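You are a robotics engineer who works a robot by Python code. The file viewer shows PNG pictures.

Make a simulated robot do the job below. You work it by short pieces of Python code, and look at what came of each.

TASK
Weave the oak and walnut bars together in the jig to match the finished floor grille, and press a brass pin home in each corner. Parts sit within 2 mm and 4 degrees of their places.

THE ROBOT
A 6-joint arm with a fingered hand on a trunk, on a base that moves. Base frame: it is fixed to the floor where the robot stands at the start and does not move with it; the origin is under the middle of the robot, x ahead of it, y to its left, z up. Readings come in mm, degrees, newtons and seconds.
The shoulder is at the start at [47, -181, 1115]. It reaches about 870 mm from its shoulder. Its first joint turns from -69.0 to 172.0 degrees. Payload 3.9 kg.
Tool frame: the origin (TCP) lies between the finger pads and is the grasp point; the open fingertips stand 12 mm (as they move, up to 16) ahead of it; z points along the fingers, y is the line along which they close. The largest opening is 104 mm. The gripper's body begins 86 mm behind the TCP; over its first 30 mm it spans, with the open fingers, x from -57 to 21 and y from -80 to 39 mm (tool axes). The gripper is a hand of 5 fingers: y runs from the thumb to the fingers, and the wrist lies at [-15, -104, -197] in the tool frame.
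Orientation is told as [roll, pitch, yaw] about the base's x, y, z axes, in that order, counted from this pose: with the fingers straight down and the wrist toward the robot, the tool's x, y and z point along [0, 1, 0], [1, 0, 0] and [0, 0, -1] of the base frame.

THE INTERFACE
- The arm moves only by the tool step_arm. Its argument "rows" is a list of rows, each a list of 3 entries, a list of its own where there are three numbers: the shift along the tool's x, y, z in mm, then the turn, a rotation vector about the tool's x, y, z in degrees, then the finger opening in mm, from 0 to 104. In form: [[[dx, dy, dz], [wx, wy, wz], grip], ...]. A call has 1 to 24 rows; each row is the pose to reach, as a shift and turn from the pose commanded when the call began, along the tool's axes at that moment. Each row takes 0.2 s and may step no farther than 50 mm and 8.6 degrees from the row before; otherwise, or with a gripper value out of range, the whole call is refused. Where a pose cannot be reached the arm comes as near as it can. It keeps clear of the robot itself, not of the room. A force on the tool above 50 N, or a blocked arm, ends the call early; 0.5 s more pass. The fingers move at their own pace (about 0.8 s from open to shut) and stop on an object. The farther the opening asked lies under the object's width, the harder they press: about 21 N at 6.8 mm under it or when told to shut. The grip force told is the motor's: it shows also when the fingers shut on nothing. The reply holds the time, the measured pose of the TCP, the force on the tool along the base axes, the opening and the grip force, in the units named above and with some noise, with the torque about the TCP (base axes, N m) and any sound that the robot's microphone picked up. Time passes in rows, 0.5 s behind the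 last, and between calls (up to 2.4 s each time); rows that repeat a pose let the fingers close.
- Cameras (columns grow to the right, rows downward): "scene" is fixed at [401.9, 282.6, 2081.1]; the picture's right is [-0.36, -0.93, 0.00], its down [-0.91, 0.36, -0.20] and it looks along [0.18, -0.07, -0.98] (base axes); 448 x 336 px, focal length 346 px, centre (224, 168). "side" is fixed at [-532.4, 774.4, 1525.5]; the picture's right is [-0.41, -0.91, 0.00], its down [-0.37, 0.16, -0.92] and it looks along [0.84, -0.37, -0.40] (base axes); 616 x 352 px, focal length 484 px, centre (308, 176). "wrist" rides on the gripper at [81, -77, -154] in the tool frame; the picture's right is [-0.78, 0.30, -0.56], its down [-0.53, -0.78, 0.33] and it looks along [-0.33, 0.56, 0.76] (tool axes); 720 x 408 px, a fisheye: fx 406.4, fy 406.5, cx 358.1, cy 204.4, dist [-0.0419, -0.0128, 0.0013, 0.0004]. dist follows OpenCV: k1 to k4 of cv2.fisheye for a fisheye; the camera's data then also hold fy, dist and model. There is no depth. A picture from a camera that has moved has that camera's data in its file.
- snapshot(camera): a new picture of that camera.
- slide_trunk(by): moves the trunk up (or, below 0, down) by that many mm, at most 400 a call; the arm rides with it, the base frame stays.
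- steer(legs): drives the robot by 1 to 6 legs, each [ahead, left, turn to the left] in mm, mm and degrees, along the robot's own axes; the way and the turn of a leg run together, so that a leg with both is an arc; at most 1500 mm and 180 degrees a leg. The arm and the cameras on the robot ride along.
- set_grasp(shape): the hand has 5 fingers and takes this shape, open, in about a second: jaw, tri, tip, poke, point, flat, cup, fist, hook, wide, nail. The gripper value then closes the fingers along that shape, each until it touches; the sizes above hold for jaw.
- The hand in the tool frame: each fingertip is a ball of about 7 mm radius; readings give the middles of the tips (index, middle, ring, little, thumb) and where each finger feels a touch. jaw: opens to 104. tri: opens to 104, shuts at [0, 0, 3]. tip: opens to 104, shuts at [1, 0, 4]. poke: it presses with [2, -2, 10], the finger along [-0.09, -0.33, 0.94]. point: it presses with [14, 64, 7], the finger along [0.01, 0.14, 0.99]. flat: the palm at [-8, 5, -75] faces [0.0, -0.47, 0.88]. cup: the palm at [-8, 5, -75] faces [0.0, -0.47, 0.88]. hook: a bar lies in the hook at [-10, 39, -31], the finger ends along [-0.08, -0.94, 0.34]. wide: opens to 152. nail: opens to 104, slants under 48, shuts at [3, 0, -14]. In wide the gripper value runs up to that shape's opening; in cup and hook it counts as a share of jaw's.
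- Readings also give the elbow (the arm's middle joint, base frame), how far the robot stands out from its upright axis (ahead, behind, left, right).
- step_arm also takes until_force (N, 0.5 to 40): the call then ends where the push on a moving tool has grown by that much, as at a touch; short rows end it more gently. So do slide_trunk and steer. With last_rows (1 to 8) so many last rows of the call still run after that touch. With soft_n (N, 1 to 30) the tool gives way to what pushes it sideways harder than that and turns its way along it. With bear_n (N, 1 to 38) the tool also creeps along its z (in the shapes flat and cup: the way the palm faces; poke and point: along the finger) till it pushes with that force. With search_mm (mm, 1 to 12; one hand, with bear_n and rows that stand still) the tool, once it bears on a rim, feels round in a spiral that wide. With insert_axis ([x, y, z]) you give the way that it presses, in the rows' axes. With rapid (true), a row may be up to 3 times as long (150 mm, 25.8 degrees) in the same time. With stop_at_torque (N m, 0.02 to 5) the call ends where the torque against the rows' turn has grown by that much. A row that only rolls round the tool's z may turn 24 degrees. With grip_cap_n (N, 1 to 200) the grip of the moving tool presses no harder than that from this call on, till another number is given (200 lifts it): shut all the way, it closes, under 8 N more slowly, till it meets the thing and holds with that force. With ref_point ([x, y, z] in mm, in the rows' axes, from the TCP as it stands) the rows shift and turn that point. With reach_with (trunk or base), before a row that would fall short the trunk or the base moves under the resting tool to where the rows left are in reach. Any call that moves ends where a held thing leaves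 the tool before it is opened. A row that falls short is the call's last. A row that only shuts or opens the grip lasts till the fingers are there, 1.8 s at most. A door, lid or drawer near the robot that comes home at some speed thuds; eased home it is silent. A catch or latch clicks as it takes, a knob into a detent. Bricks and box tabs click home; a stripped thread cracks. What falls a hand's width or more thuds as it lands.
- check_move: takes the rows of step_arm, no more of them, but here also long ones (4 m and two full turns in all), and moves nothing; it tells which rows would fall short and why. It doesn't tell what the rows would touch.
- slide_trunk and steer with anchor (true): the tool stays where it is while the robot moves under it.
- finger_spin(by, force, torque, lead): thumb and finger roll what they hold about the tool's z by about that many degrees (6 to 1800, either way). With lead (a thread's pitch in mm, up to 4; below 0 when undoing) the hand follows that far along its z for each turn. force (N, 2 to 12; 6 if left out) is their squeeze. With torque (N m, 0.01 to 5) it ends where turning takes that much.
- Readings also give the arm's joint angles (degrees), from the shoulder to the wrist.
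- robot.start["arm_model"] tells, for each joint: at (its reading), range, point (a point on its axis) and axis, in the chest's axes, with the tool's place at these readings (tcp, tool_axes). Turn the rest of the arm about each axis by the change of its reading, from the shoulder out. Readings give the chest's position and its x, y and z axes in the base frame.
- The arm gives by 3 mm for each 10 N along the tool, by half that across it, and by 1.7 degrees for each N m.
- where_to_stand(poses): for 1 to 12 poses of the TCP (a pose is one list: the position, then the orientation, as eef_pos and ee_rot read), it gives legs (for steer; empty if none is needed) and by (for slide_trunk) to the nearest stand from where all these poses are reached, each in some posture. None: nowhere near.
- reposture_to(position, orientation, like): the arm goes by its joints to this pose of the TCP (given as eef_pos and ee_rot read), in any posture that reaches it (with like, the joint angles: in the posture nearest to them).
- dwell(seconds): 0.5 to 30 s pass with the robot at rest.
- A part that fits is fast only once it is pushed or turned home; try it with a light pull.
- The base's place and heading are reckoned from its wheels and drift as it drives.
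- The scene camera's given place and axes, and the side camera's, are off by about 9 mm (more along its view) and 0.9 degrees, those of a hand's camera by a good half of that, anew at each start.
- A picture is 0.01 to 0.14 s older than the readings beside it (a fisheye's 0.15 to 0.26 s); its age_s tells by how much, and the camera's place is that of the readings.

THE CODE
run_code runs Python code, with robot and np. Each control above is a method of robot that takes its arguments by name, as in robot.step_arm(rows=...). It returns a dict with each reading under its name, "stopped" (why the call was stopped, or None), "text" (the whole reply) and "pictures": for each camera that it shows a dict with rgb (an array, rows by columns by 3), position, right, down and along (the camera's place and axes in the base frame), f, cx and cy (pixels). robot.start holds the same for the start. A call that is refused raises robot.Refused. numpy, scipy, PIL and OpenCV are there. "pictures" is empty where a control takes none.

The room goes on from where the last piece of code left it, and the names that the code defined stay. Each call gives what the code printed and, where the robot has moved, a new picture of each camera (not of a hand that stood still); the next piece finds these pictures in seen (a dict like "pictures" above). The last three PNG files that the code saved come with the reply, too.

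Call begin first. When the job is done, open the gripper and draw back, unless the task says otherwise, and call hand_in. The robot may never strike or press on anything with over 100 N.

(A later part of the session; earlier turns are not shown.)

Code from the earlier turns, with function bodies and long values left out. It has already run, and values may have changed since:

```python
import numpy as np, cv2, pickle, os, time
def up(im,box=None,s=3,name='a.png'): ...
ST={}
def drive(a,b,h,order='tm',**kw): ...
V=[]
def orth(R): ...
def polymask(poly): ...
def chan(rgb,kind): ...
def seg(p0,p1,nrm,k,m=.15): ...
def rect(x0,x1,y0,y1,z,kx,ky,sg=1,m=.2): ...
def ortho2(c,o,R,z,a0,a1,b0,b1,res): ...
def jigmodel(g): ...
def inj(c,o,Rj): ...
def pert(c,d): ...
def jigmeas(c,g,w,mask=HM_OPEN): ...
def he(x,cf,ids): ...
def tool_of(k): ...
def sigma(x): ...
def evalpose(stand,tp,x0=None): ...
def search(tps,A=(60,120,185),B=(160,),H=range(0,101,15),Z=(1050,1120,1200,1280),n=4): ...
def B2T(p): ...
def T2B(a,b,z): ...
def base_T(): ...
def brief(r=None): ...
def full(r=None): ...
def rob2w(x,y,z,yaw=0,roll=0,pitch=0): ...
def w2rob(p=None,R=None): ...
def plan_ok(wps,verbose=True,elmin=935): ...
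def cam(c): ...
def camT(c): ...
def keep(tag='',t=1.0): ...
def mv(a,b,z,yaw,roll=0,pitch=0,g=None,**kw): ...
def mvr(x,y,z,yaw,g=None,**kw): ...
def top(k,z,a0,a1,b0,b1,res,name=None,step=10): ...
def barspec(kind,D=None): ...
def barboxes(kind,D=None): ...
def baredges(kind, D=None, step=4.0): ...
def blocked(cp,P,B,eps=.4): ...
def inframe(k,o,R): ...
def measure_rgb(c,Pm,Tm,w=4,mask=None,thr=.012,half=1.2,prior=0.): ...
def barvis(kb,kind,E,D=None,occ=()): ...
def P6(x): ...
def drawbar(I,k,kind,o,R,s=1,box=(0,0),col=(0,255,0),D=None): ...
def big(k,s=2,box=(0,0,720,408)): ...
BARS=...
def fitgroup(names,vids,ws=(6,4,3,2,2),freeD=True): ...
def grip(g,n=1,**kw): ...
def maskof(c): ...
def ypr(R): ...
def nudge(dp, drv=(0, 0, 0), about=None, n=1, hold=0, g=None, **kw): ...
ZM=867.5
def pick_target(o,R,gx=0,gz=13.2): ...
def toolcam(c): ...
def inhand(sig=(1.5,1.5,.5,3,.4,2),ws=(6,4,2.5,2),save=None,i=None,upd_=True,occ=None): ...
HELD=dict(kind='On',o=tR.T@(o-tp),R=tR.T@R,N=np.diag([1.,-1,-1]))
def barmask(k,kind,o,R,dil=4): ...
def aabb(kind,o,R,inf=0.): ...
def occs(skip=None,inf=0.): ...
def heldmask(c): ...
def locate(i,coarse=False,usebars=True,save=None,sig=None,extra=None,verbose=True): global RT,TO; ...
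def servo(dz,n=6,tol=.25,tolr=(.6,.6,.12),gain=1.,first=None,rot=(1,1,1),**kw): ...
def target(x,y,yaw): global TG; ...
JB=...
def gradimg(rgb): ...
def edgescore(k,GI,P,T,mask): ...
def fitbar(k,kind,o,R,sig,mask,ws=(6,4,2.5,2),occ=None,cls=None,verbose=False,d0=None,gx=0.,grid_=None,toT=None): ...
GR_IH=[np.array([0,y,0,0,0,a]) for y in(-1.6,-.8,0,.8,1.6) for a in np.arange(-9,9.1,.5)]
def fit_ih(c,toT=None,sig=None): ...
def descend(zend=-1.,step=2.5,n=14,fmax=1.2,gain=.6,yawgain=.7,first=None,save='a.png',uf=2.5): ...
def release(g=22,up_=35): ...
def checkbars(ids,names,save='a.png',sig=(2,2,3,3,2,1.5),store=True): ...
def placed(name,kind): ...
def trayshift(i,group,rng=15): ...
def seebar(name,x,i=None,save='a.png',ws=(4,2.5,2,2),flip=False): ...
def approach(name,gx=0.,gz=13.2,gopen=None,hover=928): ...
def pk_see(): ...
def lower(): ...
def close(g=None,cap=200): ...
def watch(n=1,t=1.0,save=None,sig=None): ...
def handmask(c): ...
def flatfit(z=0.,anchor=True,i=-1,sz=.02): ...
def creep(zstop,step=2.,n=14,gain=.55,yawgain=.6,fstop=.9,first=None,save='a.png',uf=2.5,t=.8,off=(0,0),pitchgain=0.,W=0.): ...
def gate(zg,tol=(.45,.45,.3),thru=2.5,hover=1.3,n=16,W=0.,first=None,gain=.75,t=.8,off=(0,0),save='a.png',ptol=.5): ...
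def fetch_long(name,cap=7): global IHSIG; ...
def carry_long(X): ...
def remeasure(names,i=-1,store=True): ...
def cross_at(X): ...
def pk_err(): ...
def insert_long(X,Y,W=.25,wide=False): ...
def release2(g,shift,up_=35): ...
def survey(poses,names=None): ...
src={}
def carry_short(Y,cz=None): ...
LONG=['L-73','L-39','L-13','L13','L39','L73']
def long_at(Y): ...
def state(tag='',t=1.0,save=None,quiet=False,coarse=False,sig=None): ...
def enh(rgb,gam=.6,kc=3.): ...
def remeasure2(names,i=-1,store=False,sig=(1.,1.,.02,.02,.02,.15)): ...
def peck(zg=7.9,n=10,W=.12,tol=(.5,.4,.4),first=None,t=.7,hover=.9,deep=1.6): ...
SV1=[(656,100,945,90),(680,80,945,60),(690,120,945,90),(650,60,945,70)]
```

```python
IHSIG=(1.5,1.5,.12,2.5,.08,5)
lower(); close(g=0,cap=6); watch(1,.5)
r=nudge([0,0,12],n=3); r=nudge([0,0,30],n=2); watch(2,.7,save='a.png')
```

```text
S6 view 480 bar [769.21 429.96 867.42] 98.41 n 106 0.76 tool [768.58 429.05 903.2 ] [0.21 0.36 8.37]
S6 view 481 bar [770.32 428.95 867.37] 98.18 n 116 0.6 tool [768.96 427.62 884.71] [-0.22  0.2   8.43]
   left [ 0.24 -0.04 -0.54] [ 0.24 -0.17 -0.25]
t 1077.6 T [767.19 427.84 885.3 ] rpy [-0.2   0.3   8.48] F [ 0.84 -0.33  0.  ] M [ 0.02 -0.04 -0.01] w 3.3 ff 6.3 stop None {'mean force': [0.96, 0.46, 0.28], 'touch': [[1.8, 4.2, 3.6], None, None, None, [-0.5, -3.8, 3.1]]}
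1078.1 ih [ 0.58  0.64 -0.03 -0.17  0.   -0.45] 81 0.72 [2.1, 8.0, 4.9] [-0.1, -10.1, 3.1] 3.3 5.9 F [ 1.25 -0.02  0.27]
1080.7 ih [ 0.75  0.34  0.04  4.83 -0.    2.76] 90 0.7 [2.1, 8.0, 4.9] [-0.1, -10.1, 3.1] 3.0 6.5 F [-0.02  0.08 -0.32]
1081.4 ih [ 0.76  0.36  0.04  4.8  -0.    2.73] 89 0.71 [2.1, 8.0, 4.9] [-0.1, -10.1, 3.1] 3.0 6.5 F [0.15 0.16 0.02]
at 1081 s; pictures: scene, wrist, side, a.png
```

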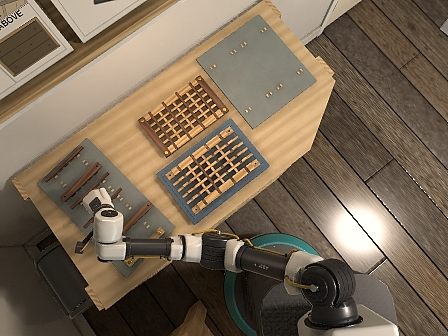

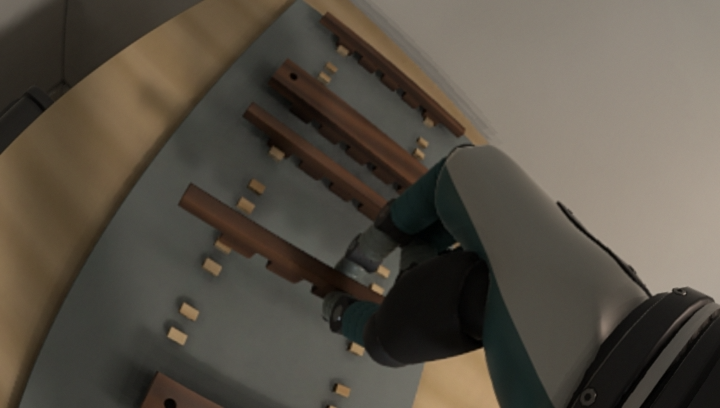

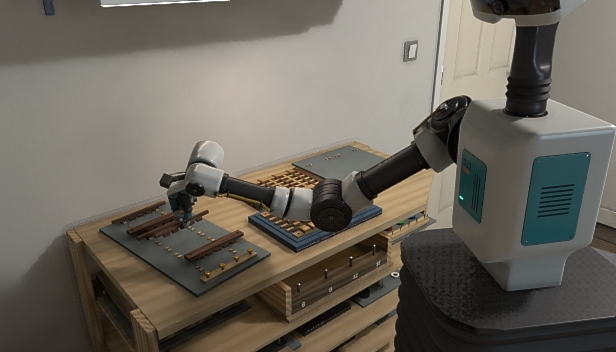

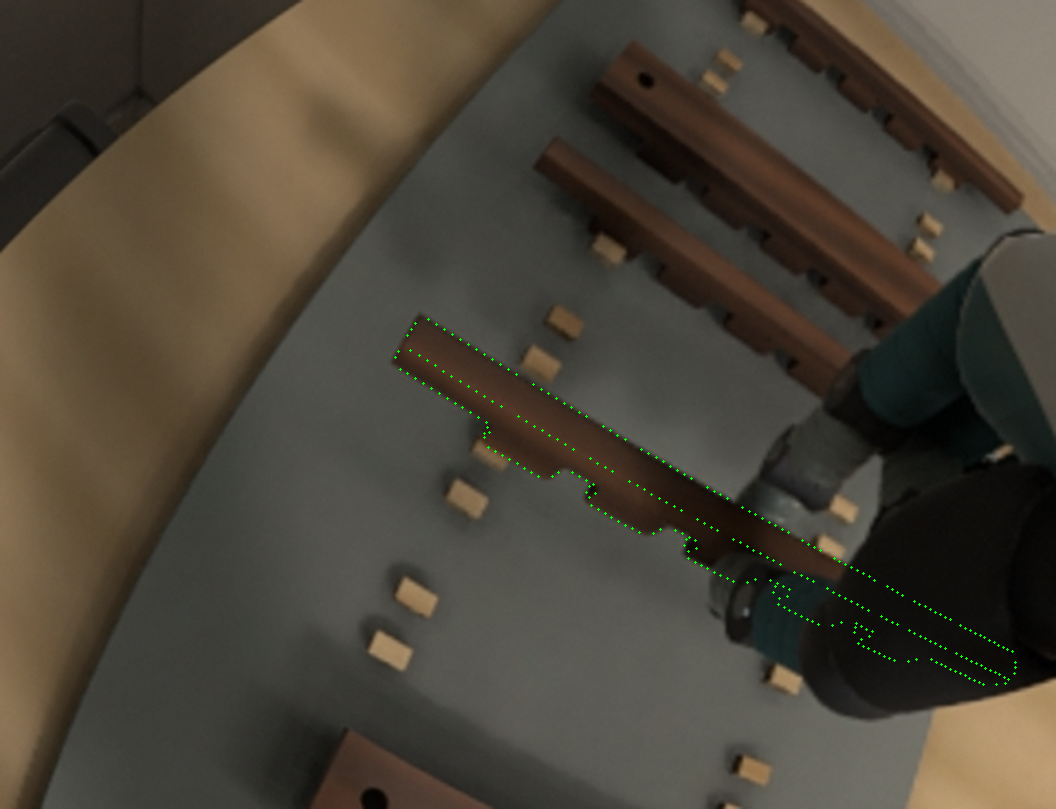

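```python
fr=carry_short(-30)
dx,dy,a=long_at(-30); target(dx+.2,-30+dy,180+a)
fr=servo(30,n=3,tol=1,tolr=(1.5,.5,.8),t=.8,save='a.png')
remeasure2(LONG)
```

```text
t 1090.3 T [660.71  37.62 964.6 ] rpy [-0.2   0.   83.88] F [-0.61 -0.73 -0.2 ] M [-0.03  0.01  0.04] w 2.0 ff 6.3 stop None {'touch': [[2.7, 2.9, 3.7], None, None, None, [1.0, -4.9, 2.8]]}
  q [36.1, 34.1, 0.0, 91.9, 56.5, -94.5, -30.7] base [ 20.5  -84.19  44.08] cz 1237.9 elbow [ 415.05 -209.62 1028.2 ]
485 err [ 3.93  1.46 69.39] rot [-2.63  0.17 -5.21] | ih [1.12 0.94 2.77 1.3 ] 0.78 jig 0.9 F [-0.1   0.21 -0.23]
long at -30 dx [-0.39  0.22  0.25  0.27  0.28  0.81] dy [-0.75 -0.84 -0.71 -0.55 -0.32 -0.22] -> dx 0.25 (spread 0.06) dy -0.58 yaw 0.22 (spread 0.22)
486 err [ 3.43  2.15 69.41] rot [-2.66  0.18 -5.41] | ih [1.14 0.89 2.82 1.32] 0.76 jig 0.9 F [-0.15  0.04 -0.18]
487 err [-1.13 -0.21 29.2 ] rot [ 0.75  0.15 -0.22] | ih [1.13 1.01 2.14 1.1 ] 0.73 jig 0.86 F [ 0.2  -0.32 -0.1 ]
488 err [ 1.13  0.58 30.38] rot [ 0.56  0.18 -0.13] | ih [1.   0.96 2.31 1.19] 0.76 jig 0.88 F [-0.17  0.19 -0.09]
489 err [-0.2  -0.43 29.4 ] rot [ 0.8   0.16 -0.15] | ih [1.11 0.91 2.07 1.18] 0.69 jig 0.88 F [ 0.03  0.38 -0.09]
   L-73 [-0.41 -0.73] 0.01 n 173 0.9 sd [0.03 0.07 0.02]
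   L-39 [ 0.38 -0.89] -0.31 n 138 0.87 sd [0.04 0.13 0.03]
   L-13 [ 0.33 -0.84] -0.3 n 176 0.82 sd [0.04 0.12 0.03]
   L13 [ 0.4  -0.19] -0.27 n 120 0.86 sd [0.05 0.2  0.04]
   L39 [ 0.39 -0.18] -0.29 n 60 0.92 sd [0.08 0.3  0.05]
   L73 [ 0.73 -0.22] 0.09 n 14 1.0 sd [0.2  1.   0.15]
at 1098 s; pictures: scene, wrist, side, a.png
```

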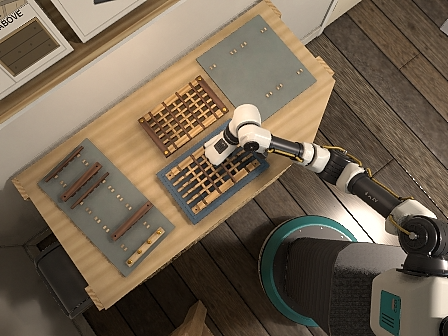

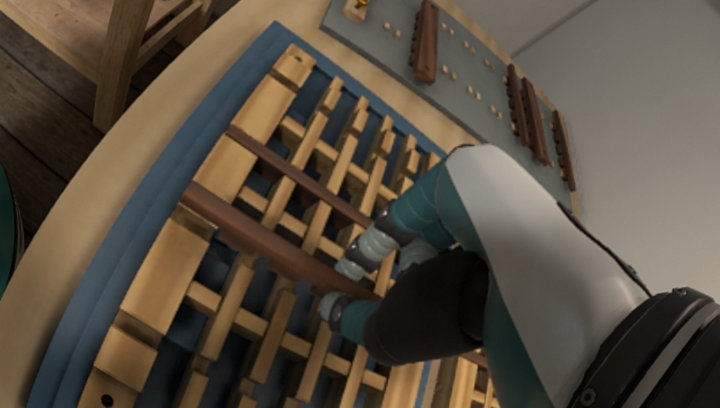

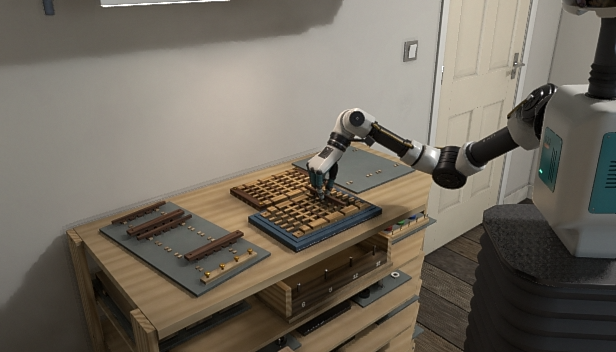

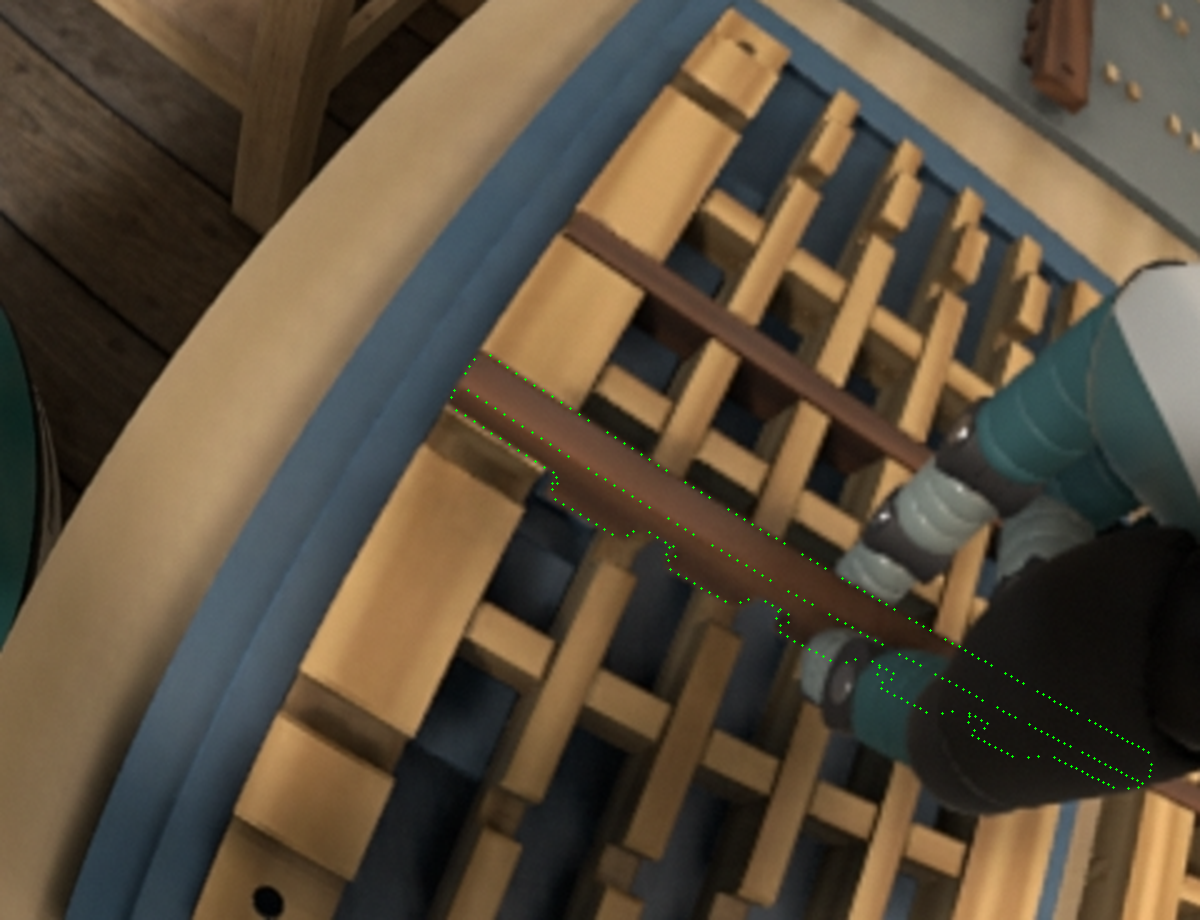

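```python
open('h33.py','w').write('''
def fit_ih(c,toT=None,sig=None):
    occ=None
    if toT is not None: occ=np.concatenate([JB+[-.6,-.6,0,.6,.6,.6],occs(inf=.5)])
    o0,R0=HELD['a']
    if 'tipx0' in HELD: o0=o0+np.array([(c['tips'][0][0]+c['tips'][4][0])/2-HELD['tipx0'],0,0])
    o,R,inf=fitbar(toolcam(c),HELD['kind'],o0,R0,IHSIG if sig is None else sig,maskof(c),ws=(3,2.5,2,2),gx=HELD.get('gx',0),grid_=GR_IH,occ=occ,toT=toT)
    HELD['o'],HELD['R']=o,R; return o,R,inf
def anchorx(dx):
    global IHSIG
    o,R=HELD['a']; HELD['a']=(o+R@[dx,0,0],R); c=V[-1]; HELD['tipx0']=(c['tips'][0][0]+c['tips'][4][0])/2; IHSIG=(.12,1.5,.12,2.,.08,6)
def down_short(W=.12):
    fr=creep(21.5,step=4,W=W)
    fr=gate(18.,tol=(.6,.7,.7),W=W,first=fr,hover=2,thru=3,ptol=.6)
    if fr is not None: fr=creep(9.5,first=fr,W=W)
    return fr
''')
exec(open('h33.py').read())
anchorx(1.1); print(HELD['tipx0'])
target(0.3,-30-.48,180.25)
fr=down_short()
if fr is not None: fr=peck(first=fr,n=12)
```

```text
1.9
490 err [ 1.06 -1.05 29.42] rot [1.67 0.1  1.47] | ih [0.03 1.45 1.2  2.83] 0.73 jig 0.88 F [-0.3  -0.16 -0.22]
491 err [ 0.75  0.53 26.04] rot [1.31 0.18 0.63] | ih [-0.09  1.16  1.58  2.98] 0.79 jig 0.87 F [-0.17 -0.24 -0.02]
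492 err [-0.57  0.07 21.83] rot [0.85 0.18 0.57] | ih [-0.05  1.21  2.01  2.93] 0.75 jig 0.88 F [ 0.03  0.13 -0.14]
  go
493 err [ 0.75  0.45 15.48] rot [ 0.27  0.23 -0.63] | ih [0.04 0.78 2.59 1.73] 0.75 jig 0.88 F [-0.16 -0.07  0.16]
  through
494 err [-0.18 -0.54 14.11] rot [0.1  0.26 0.38] | ih [0.05 0.79 2.65 2.72] 0.77 jig 0.74 F [ 0.2  -0.01  0.2 ]
495 err [ 0.48  0.28 11.68] rot [-0.2   0.31 -0.47] | ih [0.04 0.75 3.01 1.87] 0.78 jig 0.85 F [-0.18  0.03 -0.11]
496 err [-0.1  -0.05  9.88] rot [0.21 0.26 0.57] | ih [-0.    1.05  2.5   2.93] 0.69 jig 0.75 F [ 0.35 -0.4   0.01]
497 err [ 0.19 -0.25  8.85] rot [0.61 0.3  0.02] | ih [-0.01  1.06  2.18  2.87] 0.85 jig 0.81 F [ 0.27 -0.02 -0.05]
  go
498 err [ 0.21 -0.12  7.64] rot [-0.46  0.32 -0.33] | ih [0.02 0.81 3.26 2.53] 0.6 jig 0.81 F [ 0.39 -0.    2.07]
  lift
499 err [ 0.16 -0.57  8.45] rot [ 0.18  0.31 -0.  ] | ih [0.02 1.   2.64 2.85] 0.74 jig 0.78 F [ 0.14  0.08 -0.25]
500 err [-0.25 -0.43  8.88] rot [ 0.14  0.25 -0.02] | ih [-0.    0.98  2.59  2.84] 0.76 jig 0.73 F [ 0.69  0.07 -0.24]
501 err [-0.31 -0.36  8.93] rot [0.36 0.27 0.08] | ih [-0.01  0.95  2.37  2.93] 0.8 jig 0.73 F [ 1.1  -0.12 -0.38]
  go
502 err [0.31 0.24 7.98] rot [-0.43  0.36  0.35] | ih [-0.    0.79  3.24  3.23] 0.71 jig 0.7 F [-0.25 -0.19  1.08]
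  lift
503 err [0.63 0.88 7.66] rot [0.52 0.26 0.54] | ih [0.01 0.79 2.44 3.49] 0.81 jig 0.78 F [-0.34 -0.59  0.31]
  lift
504 err [-0.45  1.1  10.11] rot [-0.06  0.23  0.85] | ih [-0.03  0.81  3.03  3.77] 0.83 jig 0.79 F [ 0.67 -0.01 -0.11]
505 err [-0.36  0.33  9.39] rot [0.68 0.27 0.01] | ih [-0.02  0.39  2.21  3.41] 0.8 jig 0.81 F [-0.26  0.88 -0.44]
  go
506 err [0.06 0.42 7.57] rot [-0.71  0.35  0.23] | ih [0.   0.16 3.6  3.63] 0.55 jig 0.83 F [-0.25  1.17  0.31]
  deeper
507 err [0.27 0.44 7.  ] rot [-0.71  0.39 -0.03] | ih [-0.01 -0.32  3.65  3.37] 0.75 jig 0.79 F [-0.17  2.23  1.99]
  lift
508 err [-0.16  0.28  7.74] rot [-0.72  0.41  0.19] | ih [-0.02 -0.07  3.6   3.59] 0.58 jig 0.75 F [-0.21  1.54 -0.45]
  not through
at 1122 s; pictures: scene, wrist, side, a.png
```

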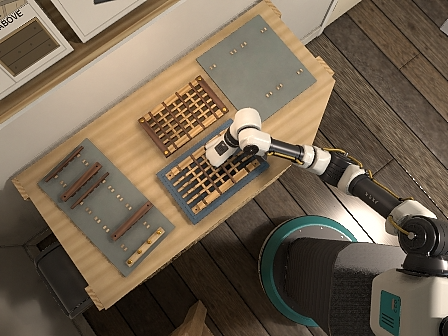

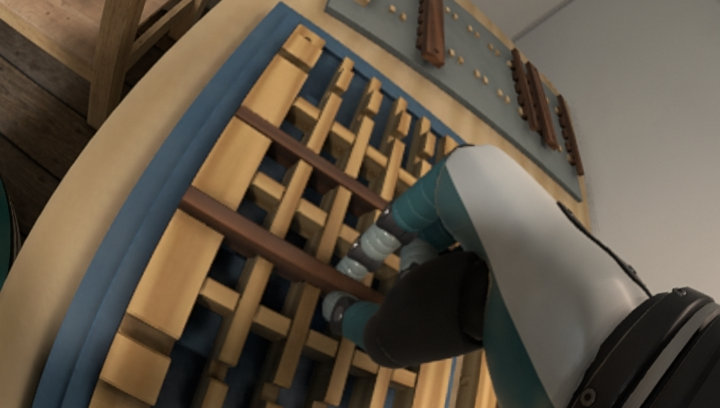

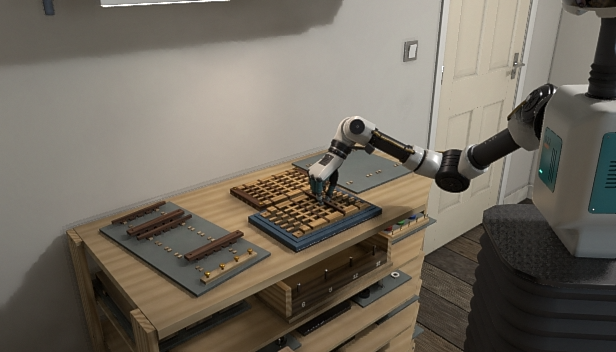

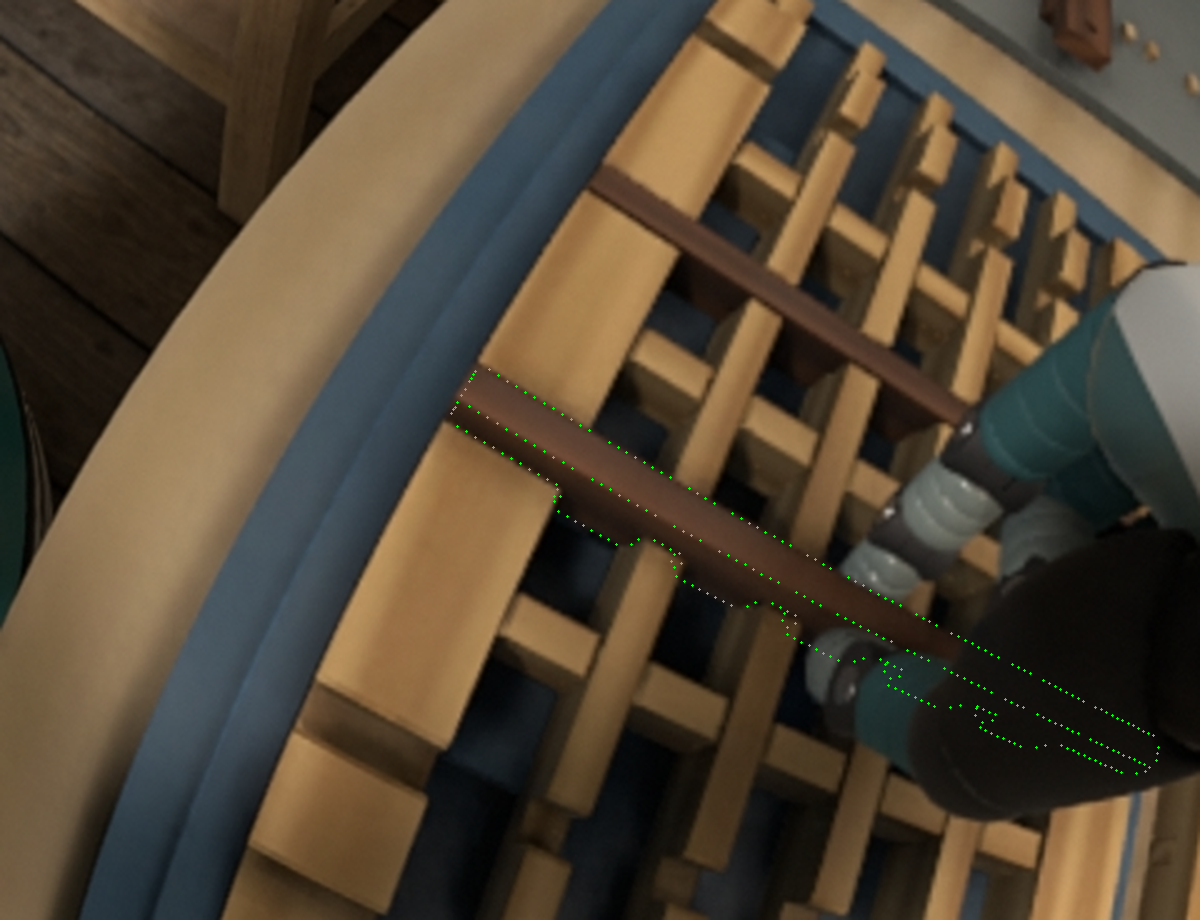

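```python
fr=state(t=.6); remeasure2(LONG+['W30']); print(ST['r']['touch'],V[-1]['tips'][0],V[-1]['tips'][4])
up((255*(V[-1]['rgb']/255.)**.55).astype(np.uint8),(165,175,405,345),5,'b.png')
up((255*(V[507]['rgb']/255.)**.55).astype(np.uint8),(165,175,405,345),5,'c.png')
```

```text
509 err [-0.13  0.4   7.8 ] rot [-0.2   0.39  0.09] | ih [-0.01 -0.14  3.08  3.48] 0.61 jig 0.77 F [ 0.03  1.37 -0.65]
   L-73 [-0.31 -0.76] -0.02 n 158 0.89 sd [0.03 0.08 0.02]
   L-39 [ 0.08 -0.67] -0.23 n 140 0.9 sd [0.04 0.14 0.03]
   L-13 [ 0.25 -0.11] -0.26 n 162 0.85 sd [0.04 0.15 0.03]
   L13 [0.68 0.12] -0.23 n 104 0.81 sd [0.06 0.24 0.04]
   L39 [-0.07 -0.25] -0.18 n 57 0.96 sd [0.08 0.32 0.05]
   L73 [0.97 0.45] 0.07 n 24 1.0 sd [0.12 0.49 0.08]
   W30 [ 0.44 -0.1 ] -0.1 n 54 0.65 sd [0.11 0.16 0.13]
[[0.7, 4.1, 3.6], None, None, None, [0.5, -3.9, 4.2]] [1.4, 6.9, 3.4] [-0.1, -9.8, 2.1]
at 1123 s; pictures: scene, wrist, side, b.png, c.png
```

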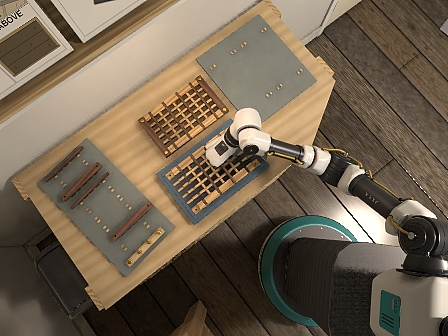

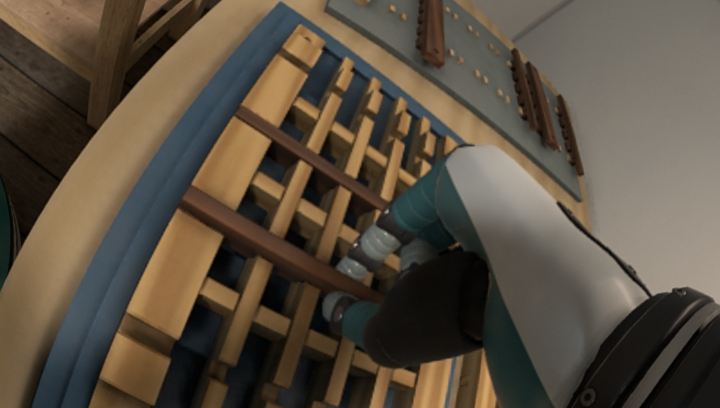

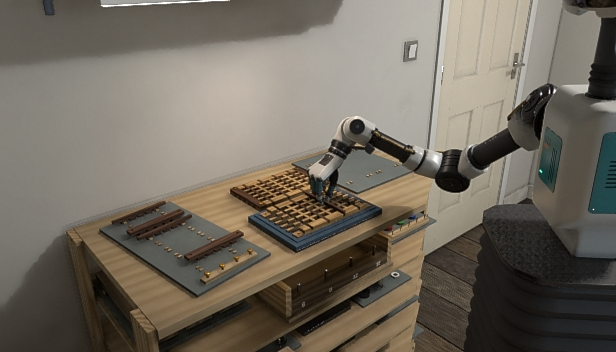

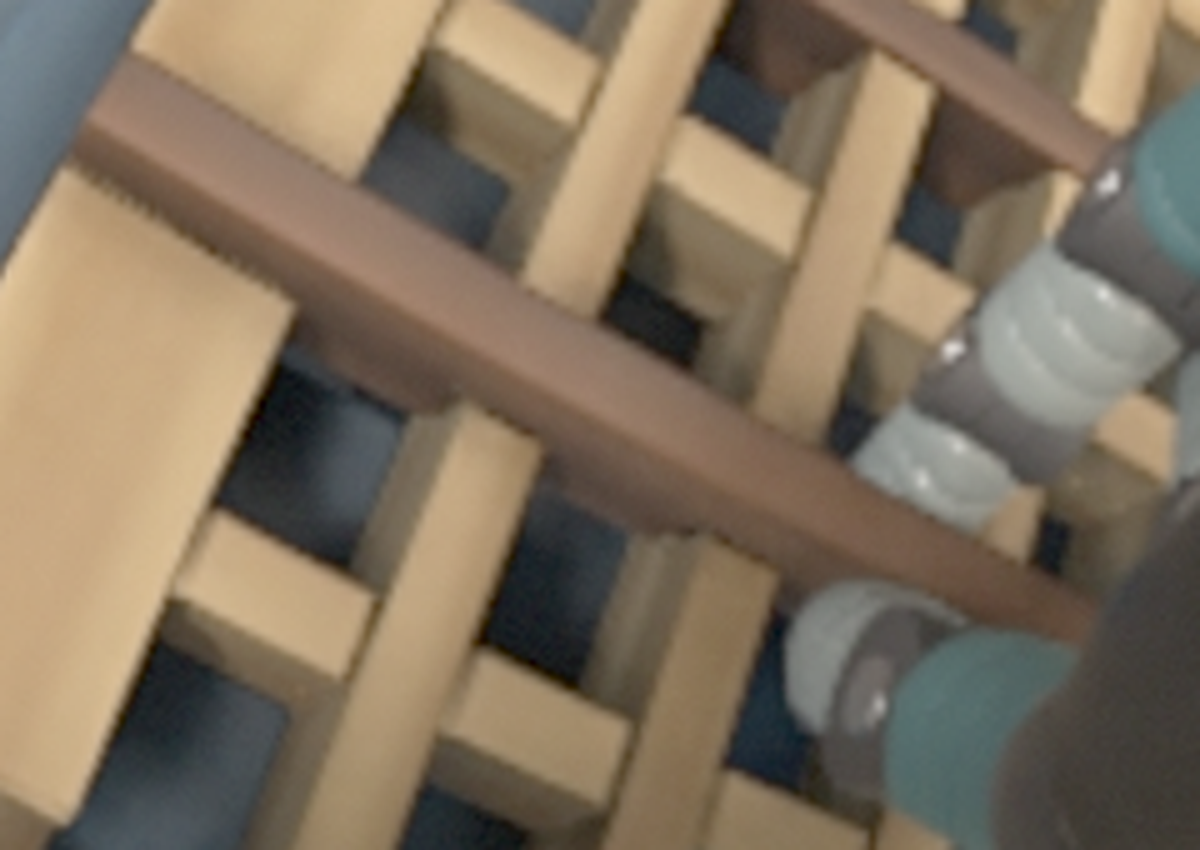

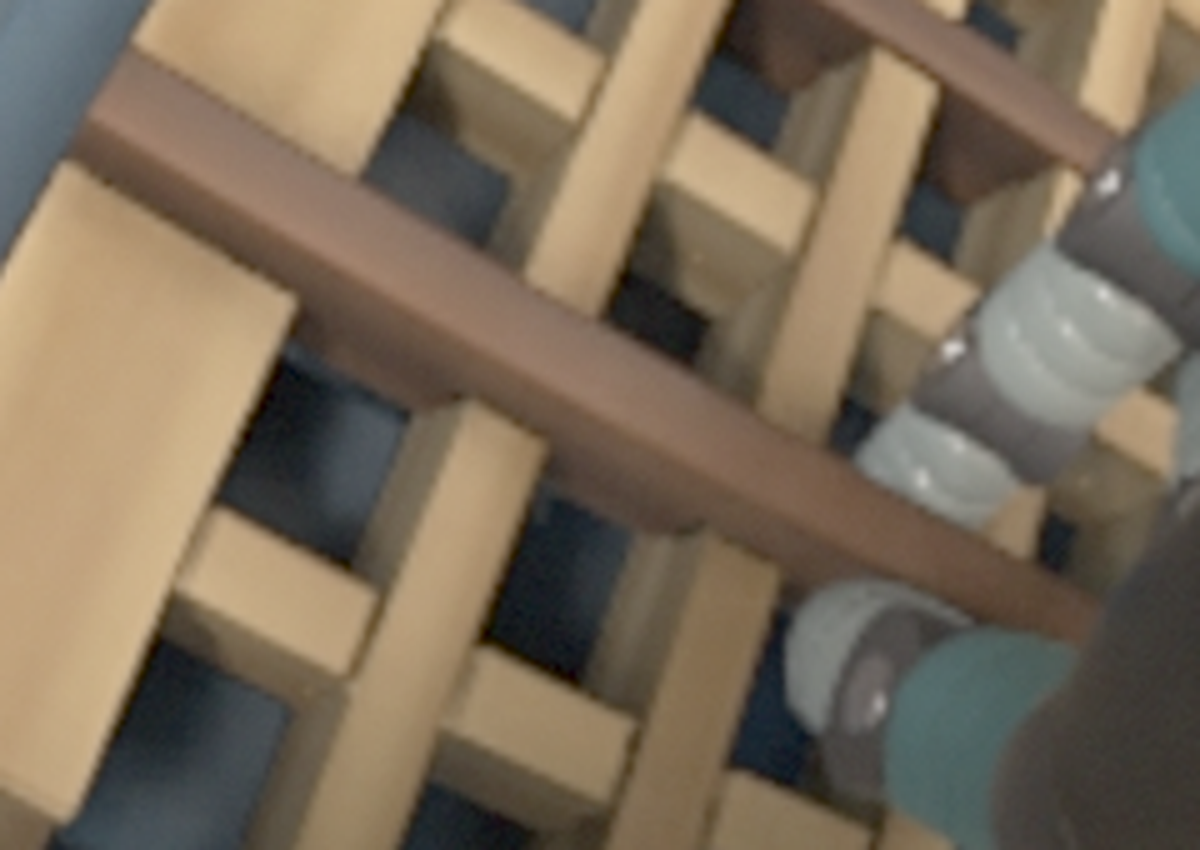

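```python
target(0.85,-30+.05,180.38)
r=nudge([0.6,.9,.8],about=ST['bar'][0],until_force=3)
fr=peck(n=6,zg=8.1)
```

```text
510 err [-0.39  0.04  8.89] rot [-0.19  0.35  0.04] | ih [-0.02  0.16  3.07  3.57] 0.75 jig 0.77 F [-0.36  0.15 -0.14]
  go
  force stop
511 err [-0.12 -0.74  8.35] rot [-0.86  0.31  1.93] | ih [0.01 0.81 3.77 5.46] 0.76 jig 0.77 F [-0.22  0.61  0.31]
  lift
512 err [-0.3  -1.27  9.31] rot [-0.43  0.3   2.09] | ih [0.03 1.14 3.32 5.61] 0.81 jig 0.78 F [ 0.29  0.47 -0.39]
513 err [-0.75  0.3   9.36] rot [-0.65  0.23 -0.81] | ih [-0.01  1.26  3.41  4.53] 0.81 jig 0.77 F [-0.1   0.2  -0.08]
514 err [-0.9  -0.02  8.51] rot [-0.64  0.37 -0.67] | ih [0.03 1.28 3.38 4.15] 0.78 jig 0.75 F [-0.14 -0.18 -0.35]
515 err [-0.42  0.29  8.55] rot [-1.14  0.45 -1.81] | ih [0.1  0.71 3.89 2.5 ] 0.73 jig 0.73 F [ 0.16  0.32 -0.09]
516 err [1.54 0.21 9.49] rot [ 0.14  0.12 -1.54] | ih [0.02 1.09 3.1  1.31] 0.7 jig 0.76 F [-0.29 -0.2   0.26]
  not through
at 1132 s; pictures: scene, wrist, side, a.png
```

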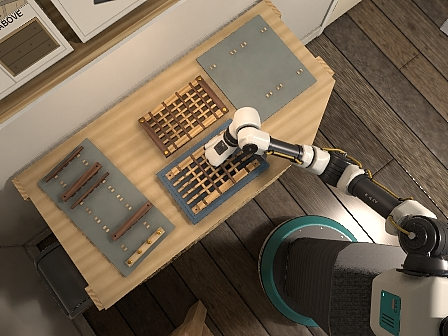

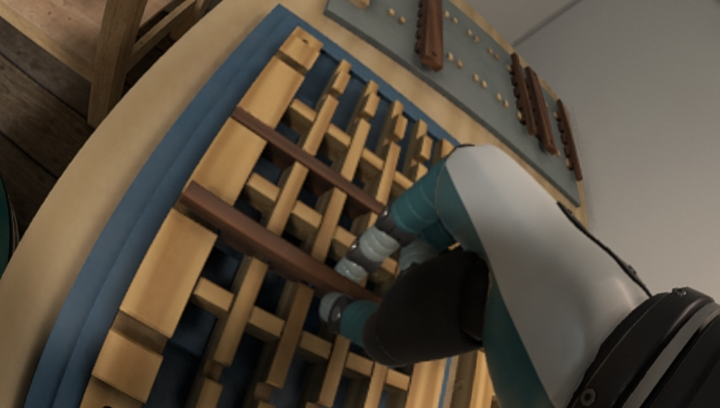

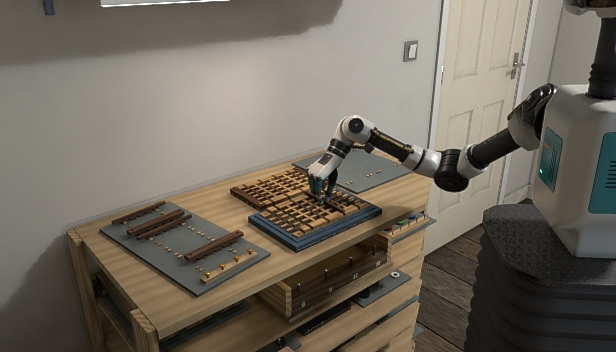

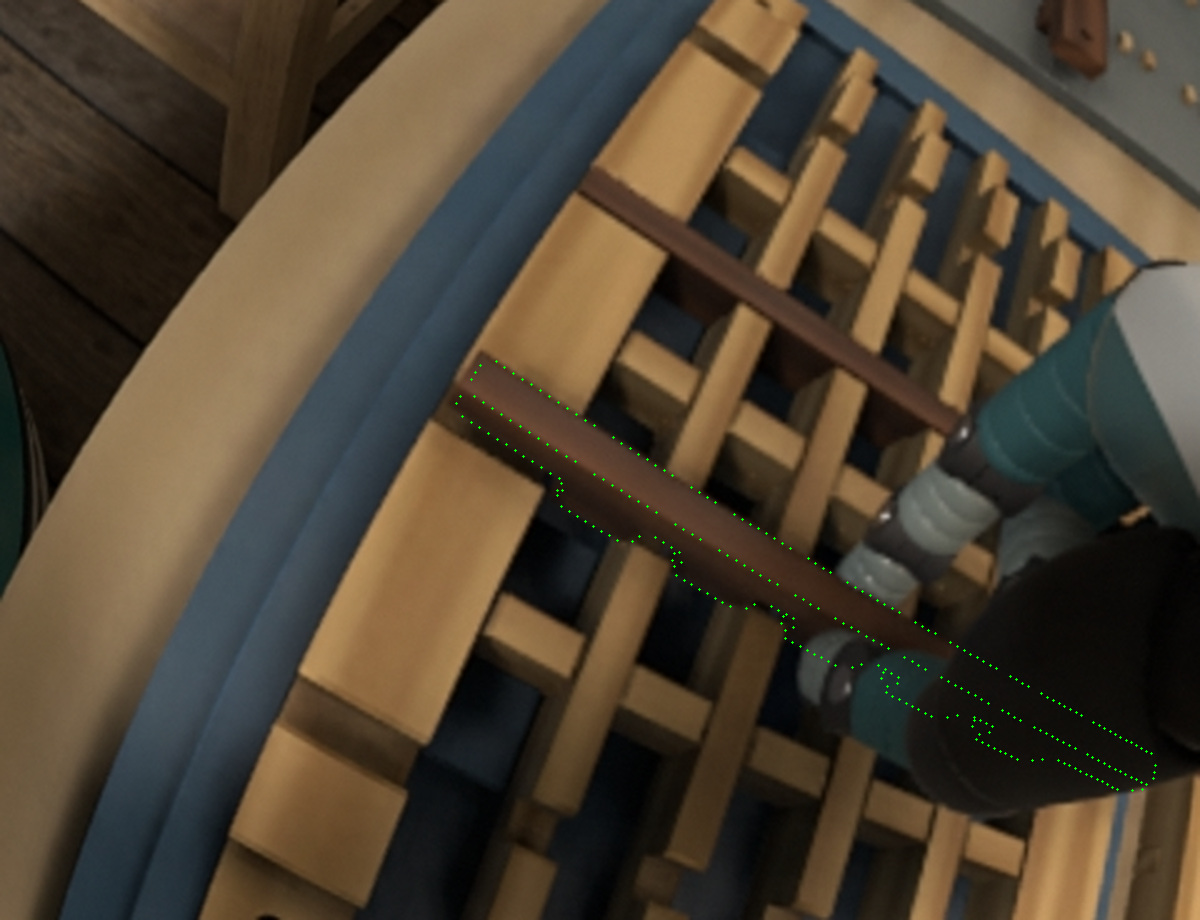

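```python
for i in list(range(487,493))+list(range(505,517)):
    c=V[i]; toT=tool_of(dict(c['kT'])); occ=np.concatenate([JB+[-.6,-.6,0,.6,.6,.6],occs(inf=.5)]); out=[]
    for sg in ((2,1.5,.12,2,.08,6),(2,1.5,.12,2,3,6)):
        gr=[np.array([a,b,0,0,0,y]) for a in np.arange(-1.5,2.1,.75) for b in (-.5,.25,1) for y in np.arange(-1,7,1.)]
        o,R,inf=fitbar(toolcam(c),'Wn',*HELD['a'],sg,maskof(c),ws=(2.5,2,2),gx=-.6,grid_=gr,occ=occ,toT=toT)
        out.append('%s n%d %.2f |'%(inf['d'][[0,1,3,4,5]],inf['n'],inf['inl']))
    print(i,*out,c['tips'][0],c['tips'][4])
up((255*(V[-1]['rgb']/255.)**.55).astype(np.uint8),(165,175,405,345),5,'b.png')
```

```text
487 [ 0.05  1.01  2.07 -0.    1.1 ] n88 0.72 | [ 0.1   0.96  1.8  -0.76  1.47] n89 0.74 | [2.4, 7.9, 4.2] [1.4, -9.1, 3.5]
488 [-0.08  0.95  2.19 -0.    1.19] n88 0.75 | [-0.31  0.89  2.14 -1.1   1.74] n81 0.79 | [2.4, 7.9, 4.2] [1.4, -9.1, 3.5]
489 [ 0.04  0.88  1.85 -0.    1.19] n88 0.69 | [ 0.1   0.92  1.63 -0.83  1.52] n89 0.69 | [2.4, 7.9, 4.2] [1.4, -9.1, 3.5]
490 [-0.98  1.49  1.25  0.    2.81] n90 0.78 | [-1.19  1.44  1.06 -0.39  2.99] n83 0.77 | [1.6, 7.2, 3.7] [-0.1, -11.1, 3.1]
491 [ 0.12  1.29  1.65 -0.    2.92] n87 0.74 | [ 0.41  1.29  1.61 -1.49  3.58] n83 0.72 | [1.6, 7.2, 3.7] [-0.1, -11.1, 3.1]
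492 [-0.48  1.25  1.83 -0.    2.9 ] n91 0.74 | [-0.52  1.25  1.65 -1.73  3.66] n90 0.72 | [1.6, 7.2, 3.7] [-0.1, -11.1, 3.1]
505 [-1.08  0.39  2.16 -0.    3.4 ] n76 0.79 | [-0.42  0.44  2.36 -2.26  4.43] n79 0.76 | [1.2, 7.4, 4.0] [0.6, -10.2, 3.7]
506 [-0.87  0.32  3.34 -0.    3.41] n65 0.74 | [-0.72  0.26  3.58 -3.04  4.95] n76 0.74 | [1.2, 7.4, 4.0] [-0.1, -9.8, 2.1]
507 [-1.02 -0.31  3.54 -0.    3.37] n67 0.73 | [-0.77 -0.32  3.66 -3.68  5.15] n78 0.69 | [0.8, 8.4, 4.4] [-0.1, -9.8, 2.1]
508 [-1.94 -0.07  2.81 -0.    3.4 ] n66 0.80 | [-1.12 -0.05  3.55 -4.19  5.5 ] n76 0.74 | [1.4, 6.9, 3.4] [-0.1, -9.8, 2.1]
509 [-0.71  0.04  3.13 -0.    3.31] n68 0.75 | [-0.83 -0.08  2.83 -3.    4.77] n81 0.70 | [1.4, 6.9, 3.4] [-0.1, -9.8, 2.1]
510 [-0.01  0.24  2.83 -0.    3.49] n81 0.80 | [-1.06  0.2   3.97 -2.51  4.83] n78 0.74 | [1.5, 8.3, 3.8] [0.6, -10.3, 3.3]
511 [-0.93  0.86  3.43 -0.    5.37] n67 0.78 | [-1.02  0.88  3.43 -1.28  5.89] n75 0.80 | [1.5, 8.3, 3.8] [-0.3, -9.7, 3.3]
512 [-0.21  1.21  3.26 -0.    5.59] n74 0.81 | [-0.68  1.15  3.1  -1.28  6.13] n79 0.82 | [1.5, 8.3, 3.8] [0.2, -11.0, 2.9]
513 [-0.4   1.24  3.34 -0.    4.53] n81 0.81 | [-0.42  1.22  3.09 -1.33  5.1 ] n82 0.88 | [1.5, 8.3, 3.8] [1.6, -10.4, 3.0]
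514 [-0.34  1.27  3.43 -0.    4.16] n77 0.78 | [-0.23  1.28  3.3  -2.27  5.14] n80 0.85 | [1.5, 8.3, 3.8] [1.6, -10.4, 3.0]
515 [ 0.16  0.82  4.18 -0.    2.48] n84 0.73 | [-0.03  0.74  3.81 -2.72  3.77] n82 0.80 | [1.5, 8.3, 3.8] [0.8, -9.2, 3.8]
516 [ 1.26  1.15  3.28 -0.    1.32] n85 0.79 | [ 1.85  1.24  2.97 -2.37  2.32] n81 0.80 | [0.8, 8.2, 4.8] [0.1, -11.4, 2.8]
at 1132 s; pictures: b.png
```

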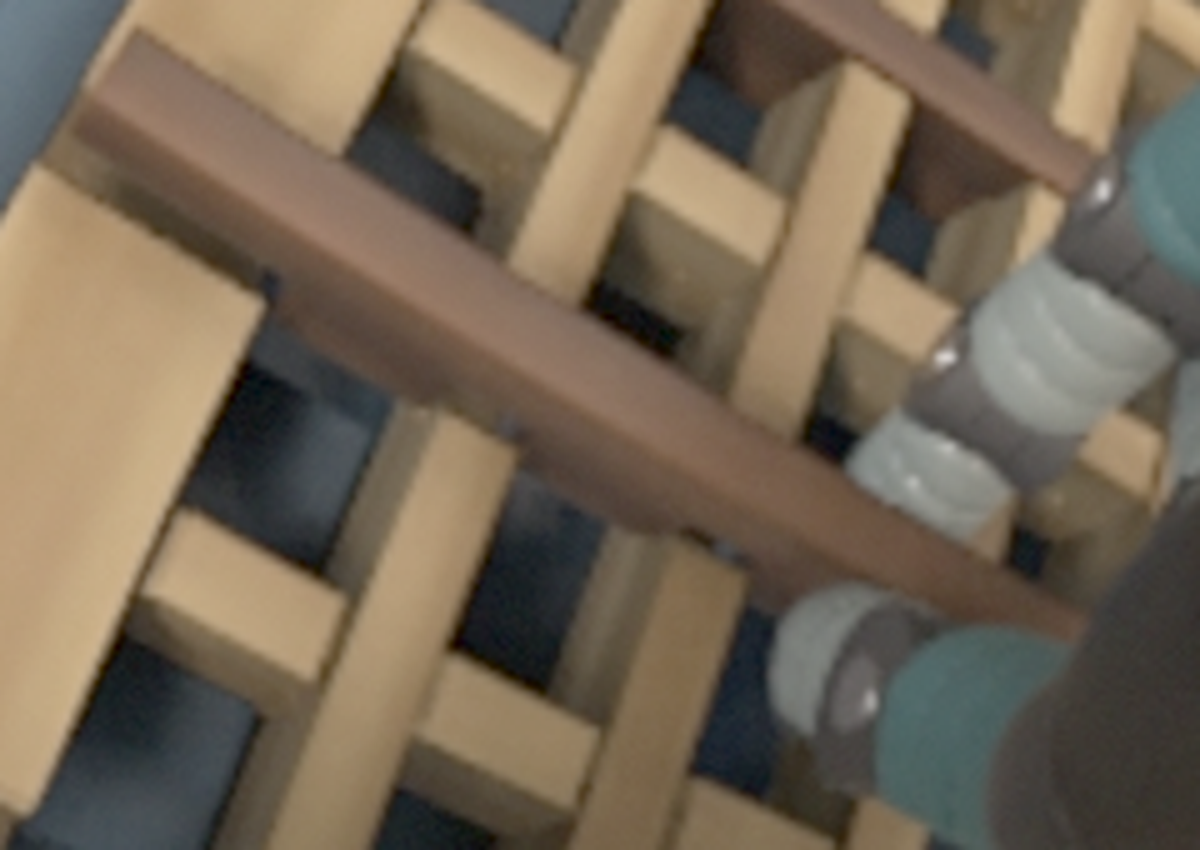

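```python
for i,nm in ((480,'S6'),(481,'S6'),(422,'S9'),(423,'S9'),(424,'S9'),(425,'S9')):
    c=V[i]; k=camT(c); x={'S6':(770.3,429),'S9':(637.8,412)}[nm]; o,R=P6([x[0],x[1],ZM,98.15,0,0])
    gr=[np.array([a,b,0,0,0,0]) for a in np.arange(-3,3.1,1) for b in np.arange(-3,3.1,.75)]
    out=[]
    for sg in ([5,5,.05,.05,.05,2],[5,5,.05,2,3,3],[5,5,3,2,3,3]):
        o2,R2,inf=fitbar(k,'Wn',o,R,sg,maskof(c),ws=(3,2.5,2,2),grid_=gr); out.append('%s %.2f |'%(inf['d'],inf['inl']))
    print(i,*out)
for i in (482,483,484,485,486,497,498,499,500,501,502,503,504):
    c=V[i]; out=[]
    gr=[np.array([a,b,0,0,0,y]) for a in np.arange(-1.5,2.1,.75) for b in (-.5,.25,1) for y in np.arange(-1,7,1.)]
    toT=tool_of(dict(c['kT'])) if 'kT' in c else None; occ=np.concatenate([JB+[-.6,-.6,0,.6,.6,.6],occs(inf=.5)]) if toT else None
    for sg in ((2,1.5,.12,2,.08,6),(2,1.5,.12,2,3,6)):
        o,R,inf=fitbar(toolcam(c),'Wn',*HELD['a'],sg,maskof(c),ws=(2.5,2,2),gx=-.6,grid_=gr,occ=occ,toT=toT)
        out.append('%s n%d %.2f |'%(inf['d'][[0,1,3,4,5]],inf['n'],inf['inl']))
    print(i,*out)
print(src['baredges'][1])
```

```text
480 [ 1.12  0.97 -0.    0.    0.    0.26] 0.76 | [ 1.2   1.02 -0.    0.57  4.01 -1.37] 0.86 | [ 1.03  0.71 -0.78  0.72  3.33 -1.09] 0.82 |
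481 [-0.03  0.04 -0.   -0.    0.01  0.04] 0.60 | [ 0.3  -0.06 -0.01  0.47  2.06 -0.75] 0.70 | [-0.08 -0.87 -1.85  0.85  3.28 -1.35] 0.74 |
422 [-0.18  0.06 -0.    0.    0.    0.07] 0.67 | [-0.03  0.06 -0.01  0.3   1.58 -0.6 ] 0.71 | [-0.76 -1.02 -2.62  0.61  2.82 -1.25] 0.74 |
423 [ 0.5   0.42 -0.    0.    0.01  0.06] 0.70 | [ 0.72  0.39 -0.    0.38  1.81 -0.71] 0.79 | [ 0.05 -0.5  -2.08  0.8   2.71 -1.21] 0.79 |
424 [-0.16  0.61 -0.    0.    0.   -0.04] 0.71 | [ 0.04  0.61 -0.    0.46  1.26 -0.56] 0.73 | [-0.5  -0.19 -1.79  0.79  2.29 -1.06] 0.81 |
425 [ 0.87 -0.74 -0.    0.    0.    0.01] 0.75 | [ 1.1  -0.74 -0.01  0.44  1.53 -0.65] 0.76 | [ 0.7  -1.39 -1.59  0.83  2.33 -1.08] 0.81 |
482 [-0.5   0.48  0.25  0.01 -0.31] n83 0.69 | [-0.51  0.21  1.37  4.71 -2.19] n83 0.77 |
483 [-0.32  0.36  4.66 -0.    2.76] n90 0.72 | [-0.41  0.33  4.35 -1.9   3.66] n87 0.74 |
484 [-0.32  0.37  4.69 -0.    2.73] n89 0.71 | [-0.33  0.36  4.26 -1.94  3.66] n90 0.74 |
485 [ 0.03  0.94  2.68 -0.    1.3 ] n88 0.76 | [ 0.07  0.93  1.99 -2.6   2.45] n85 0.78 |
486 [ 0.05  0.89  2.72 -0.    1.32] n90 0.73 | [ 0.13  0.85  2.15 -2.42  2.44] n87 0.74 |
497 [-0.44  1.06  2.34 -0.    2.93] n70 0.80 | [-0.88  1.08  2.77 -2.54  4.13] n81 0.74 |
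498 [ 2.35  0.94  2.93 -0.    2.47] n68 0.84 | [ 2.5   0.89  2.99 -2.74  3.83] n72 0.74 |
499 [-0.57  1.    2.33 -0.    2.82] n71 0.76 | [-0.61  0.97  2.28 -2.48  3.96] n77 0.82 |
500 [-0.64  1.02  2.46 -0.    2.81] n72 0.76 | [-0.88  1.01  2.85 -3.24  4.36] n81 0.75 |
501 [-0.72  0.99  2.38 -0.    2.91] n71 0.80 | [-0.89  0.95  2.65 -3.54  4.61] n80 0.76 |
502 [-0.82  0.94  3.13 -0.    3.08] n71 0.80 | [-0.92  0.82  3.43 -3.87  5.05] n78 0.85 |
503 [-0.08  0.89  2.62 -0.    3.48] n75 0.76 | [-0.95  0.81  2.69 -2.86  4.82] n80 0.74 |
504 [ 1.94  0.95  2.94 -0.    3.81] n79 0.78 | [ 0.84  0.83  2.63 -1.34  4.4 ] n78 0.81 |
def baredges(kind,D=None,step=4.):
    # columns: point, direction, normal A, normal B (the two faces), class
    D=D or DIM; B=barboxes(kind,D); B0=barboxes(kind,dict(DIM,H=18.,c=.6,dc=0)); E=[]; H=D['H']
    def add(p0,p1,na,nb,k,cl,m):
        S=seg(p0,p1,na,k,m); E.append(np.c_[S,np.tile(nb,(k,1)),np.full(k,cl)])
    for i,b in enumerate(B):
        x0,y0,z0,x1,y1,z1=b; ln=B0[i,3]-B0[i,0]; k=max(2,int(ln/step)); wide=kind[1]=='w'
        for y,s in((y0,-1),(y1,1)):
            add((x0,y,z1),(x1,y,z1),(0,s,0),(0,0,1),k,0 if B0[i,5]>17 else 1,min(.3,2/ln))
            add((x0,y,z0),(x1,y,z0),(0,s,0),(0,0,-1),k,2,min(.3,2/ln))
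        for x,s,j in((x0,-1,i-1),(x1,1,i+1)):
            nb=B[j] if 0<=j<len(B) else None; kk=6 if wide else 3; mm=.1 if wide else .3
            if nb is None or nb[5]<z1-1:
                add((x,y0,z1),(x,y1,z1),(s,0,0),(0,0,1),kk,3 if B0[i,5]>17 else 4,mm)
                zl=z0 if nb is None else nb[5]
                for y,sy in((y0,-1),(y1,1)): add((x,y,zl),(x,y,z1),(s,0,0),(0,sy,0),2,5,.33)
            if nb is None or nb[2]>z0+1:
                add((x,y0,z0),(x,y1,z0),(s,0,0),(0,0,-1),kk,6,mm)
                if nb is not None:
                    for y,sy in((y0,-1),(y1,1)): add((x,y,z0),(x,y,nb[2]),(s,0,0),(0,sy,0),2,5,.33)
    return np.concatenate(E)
at 1132 s; pictures: none, as the robot has not moved
```

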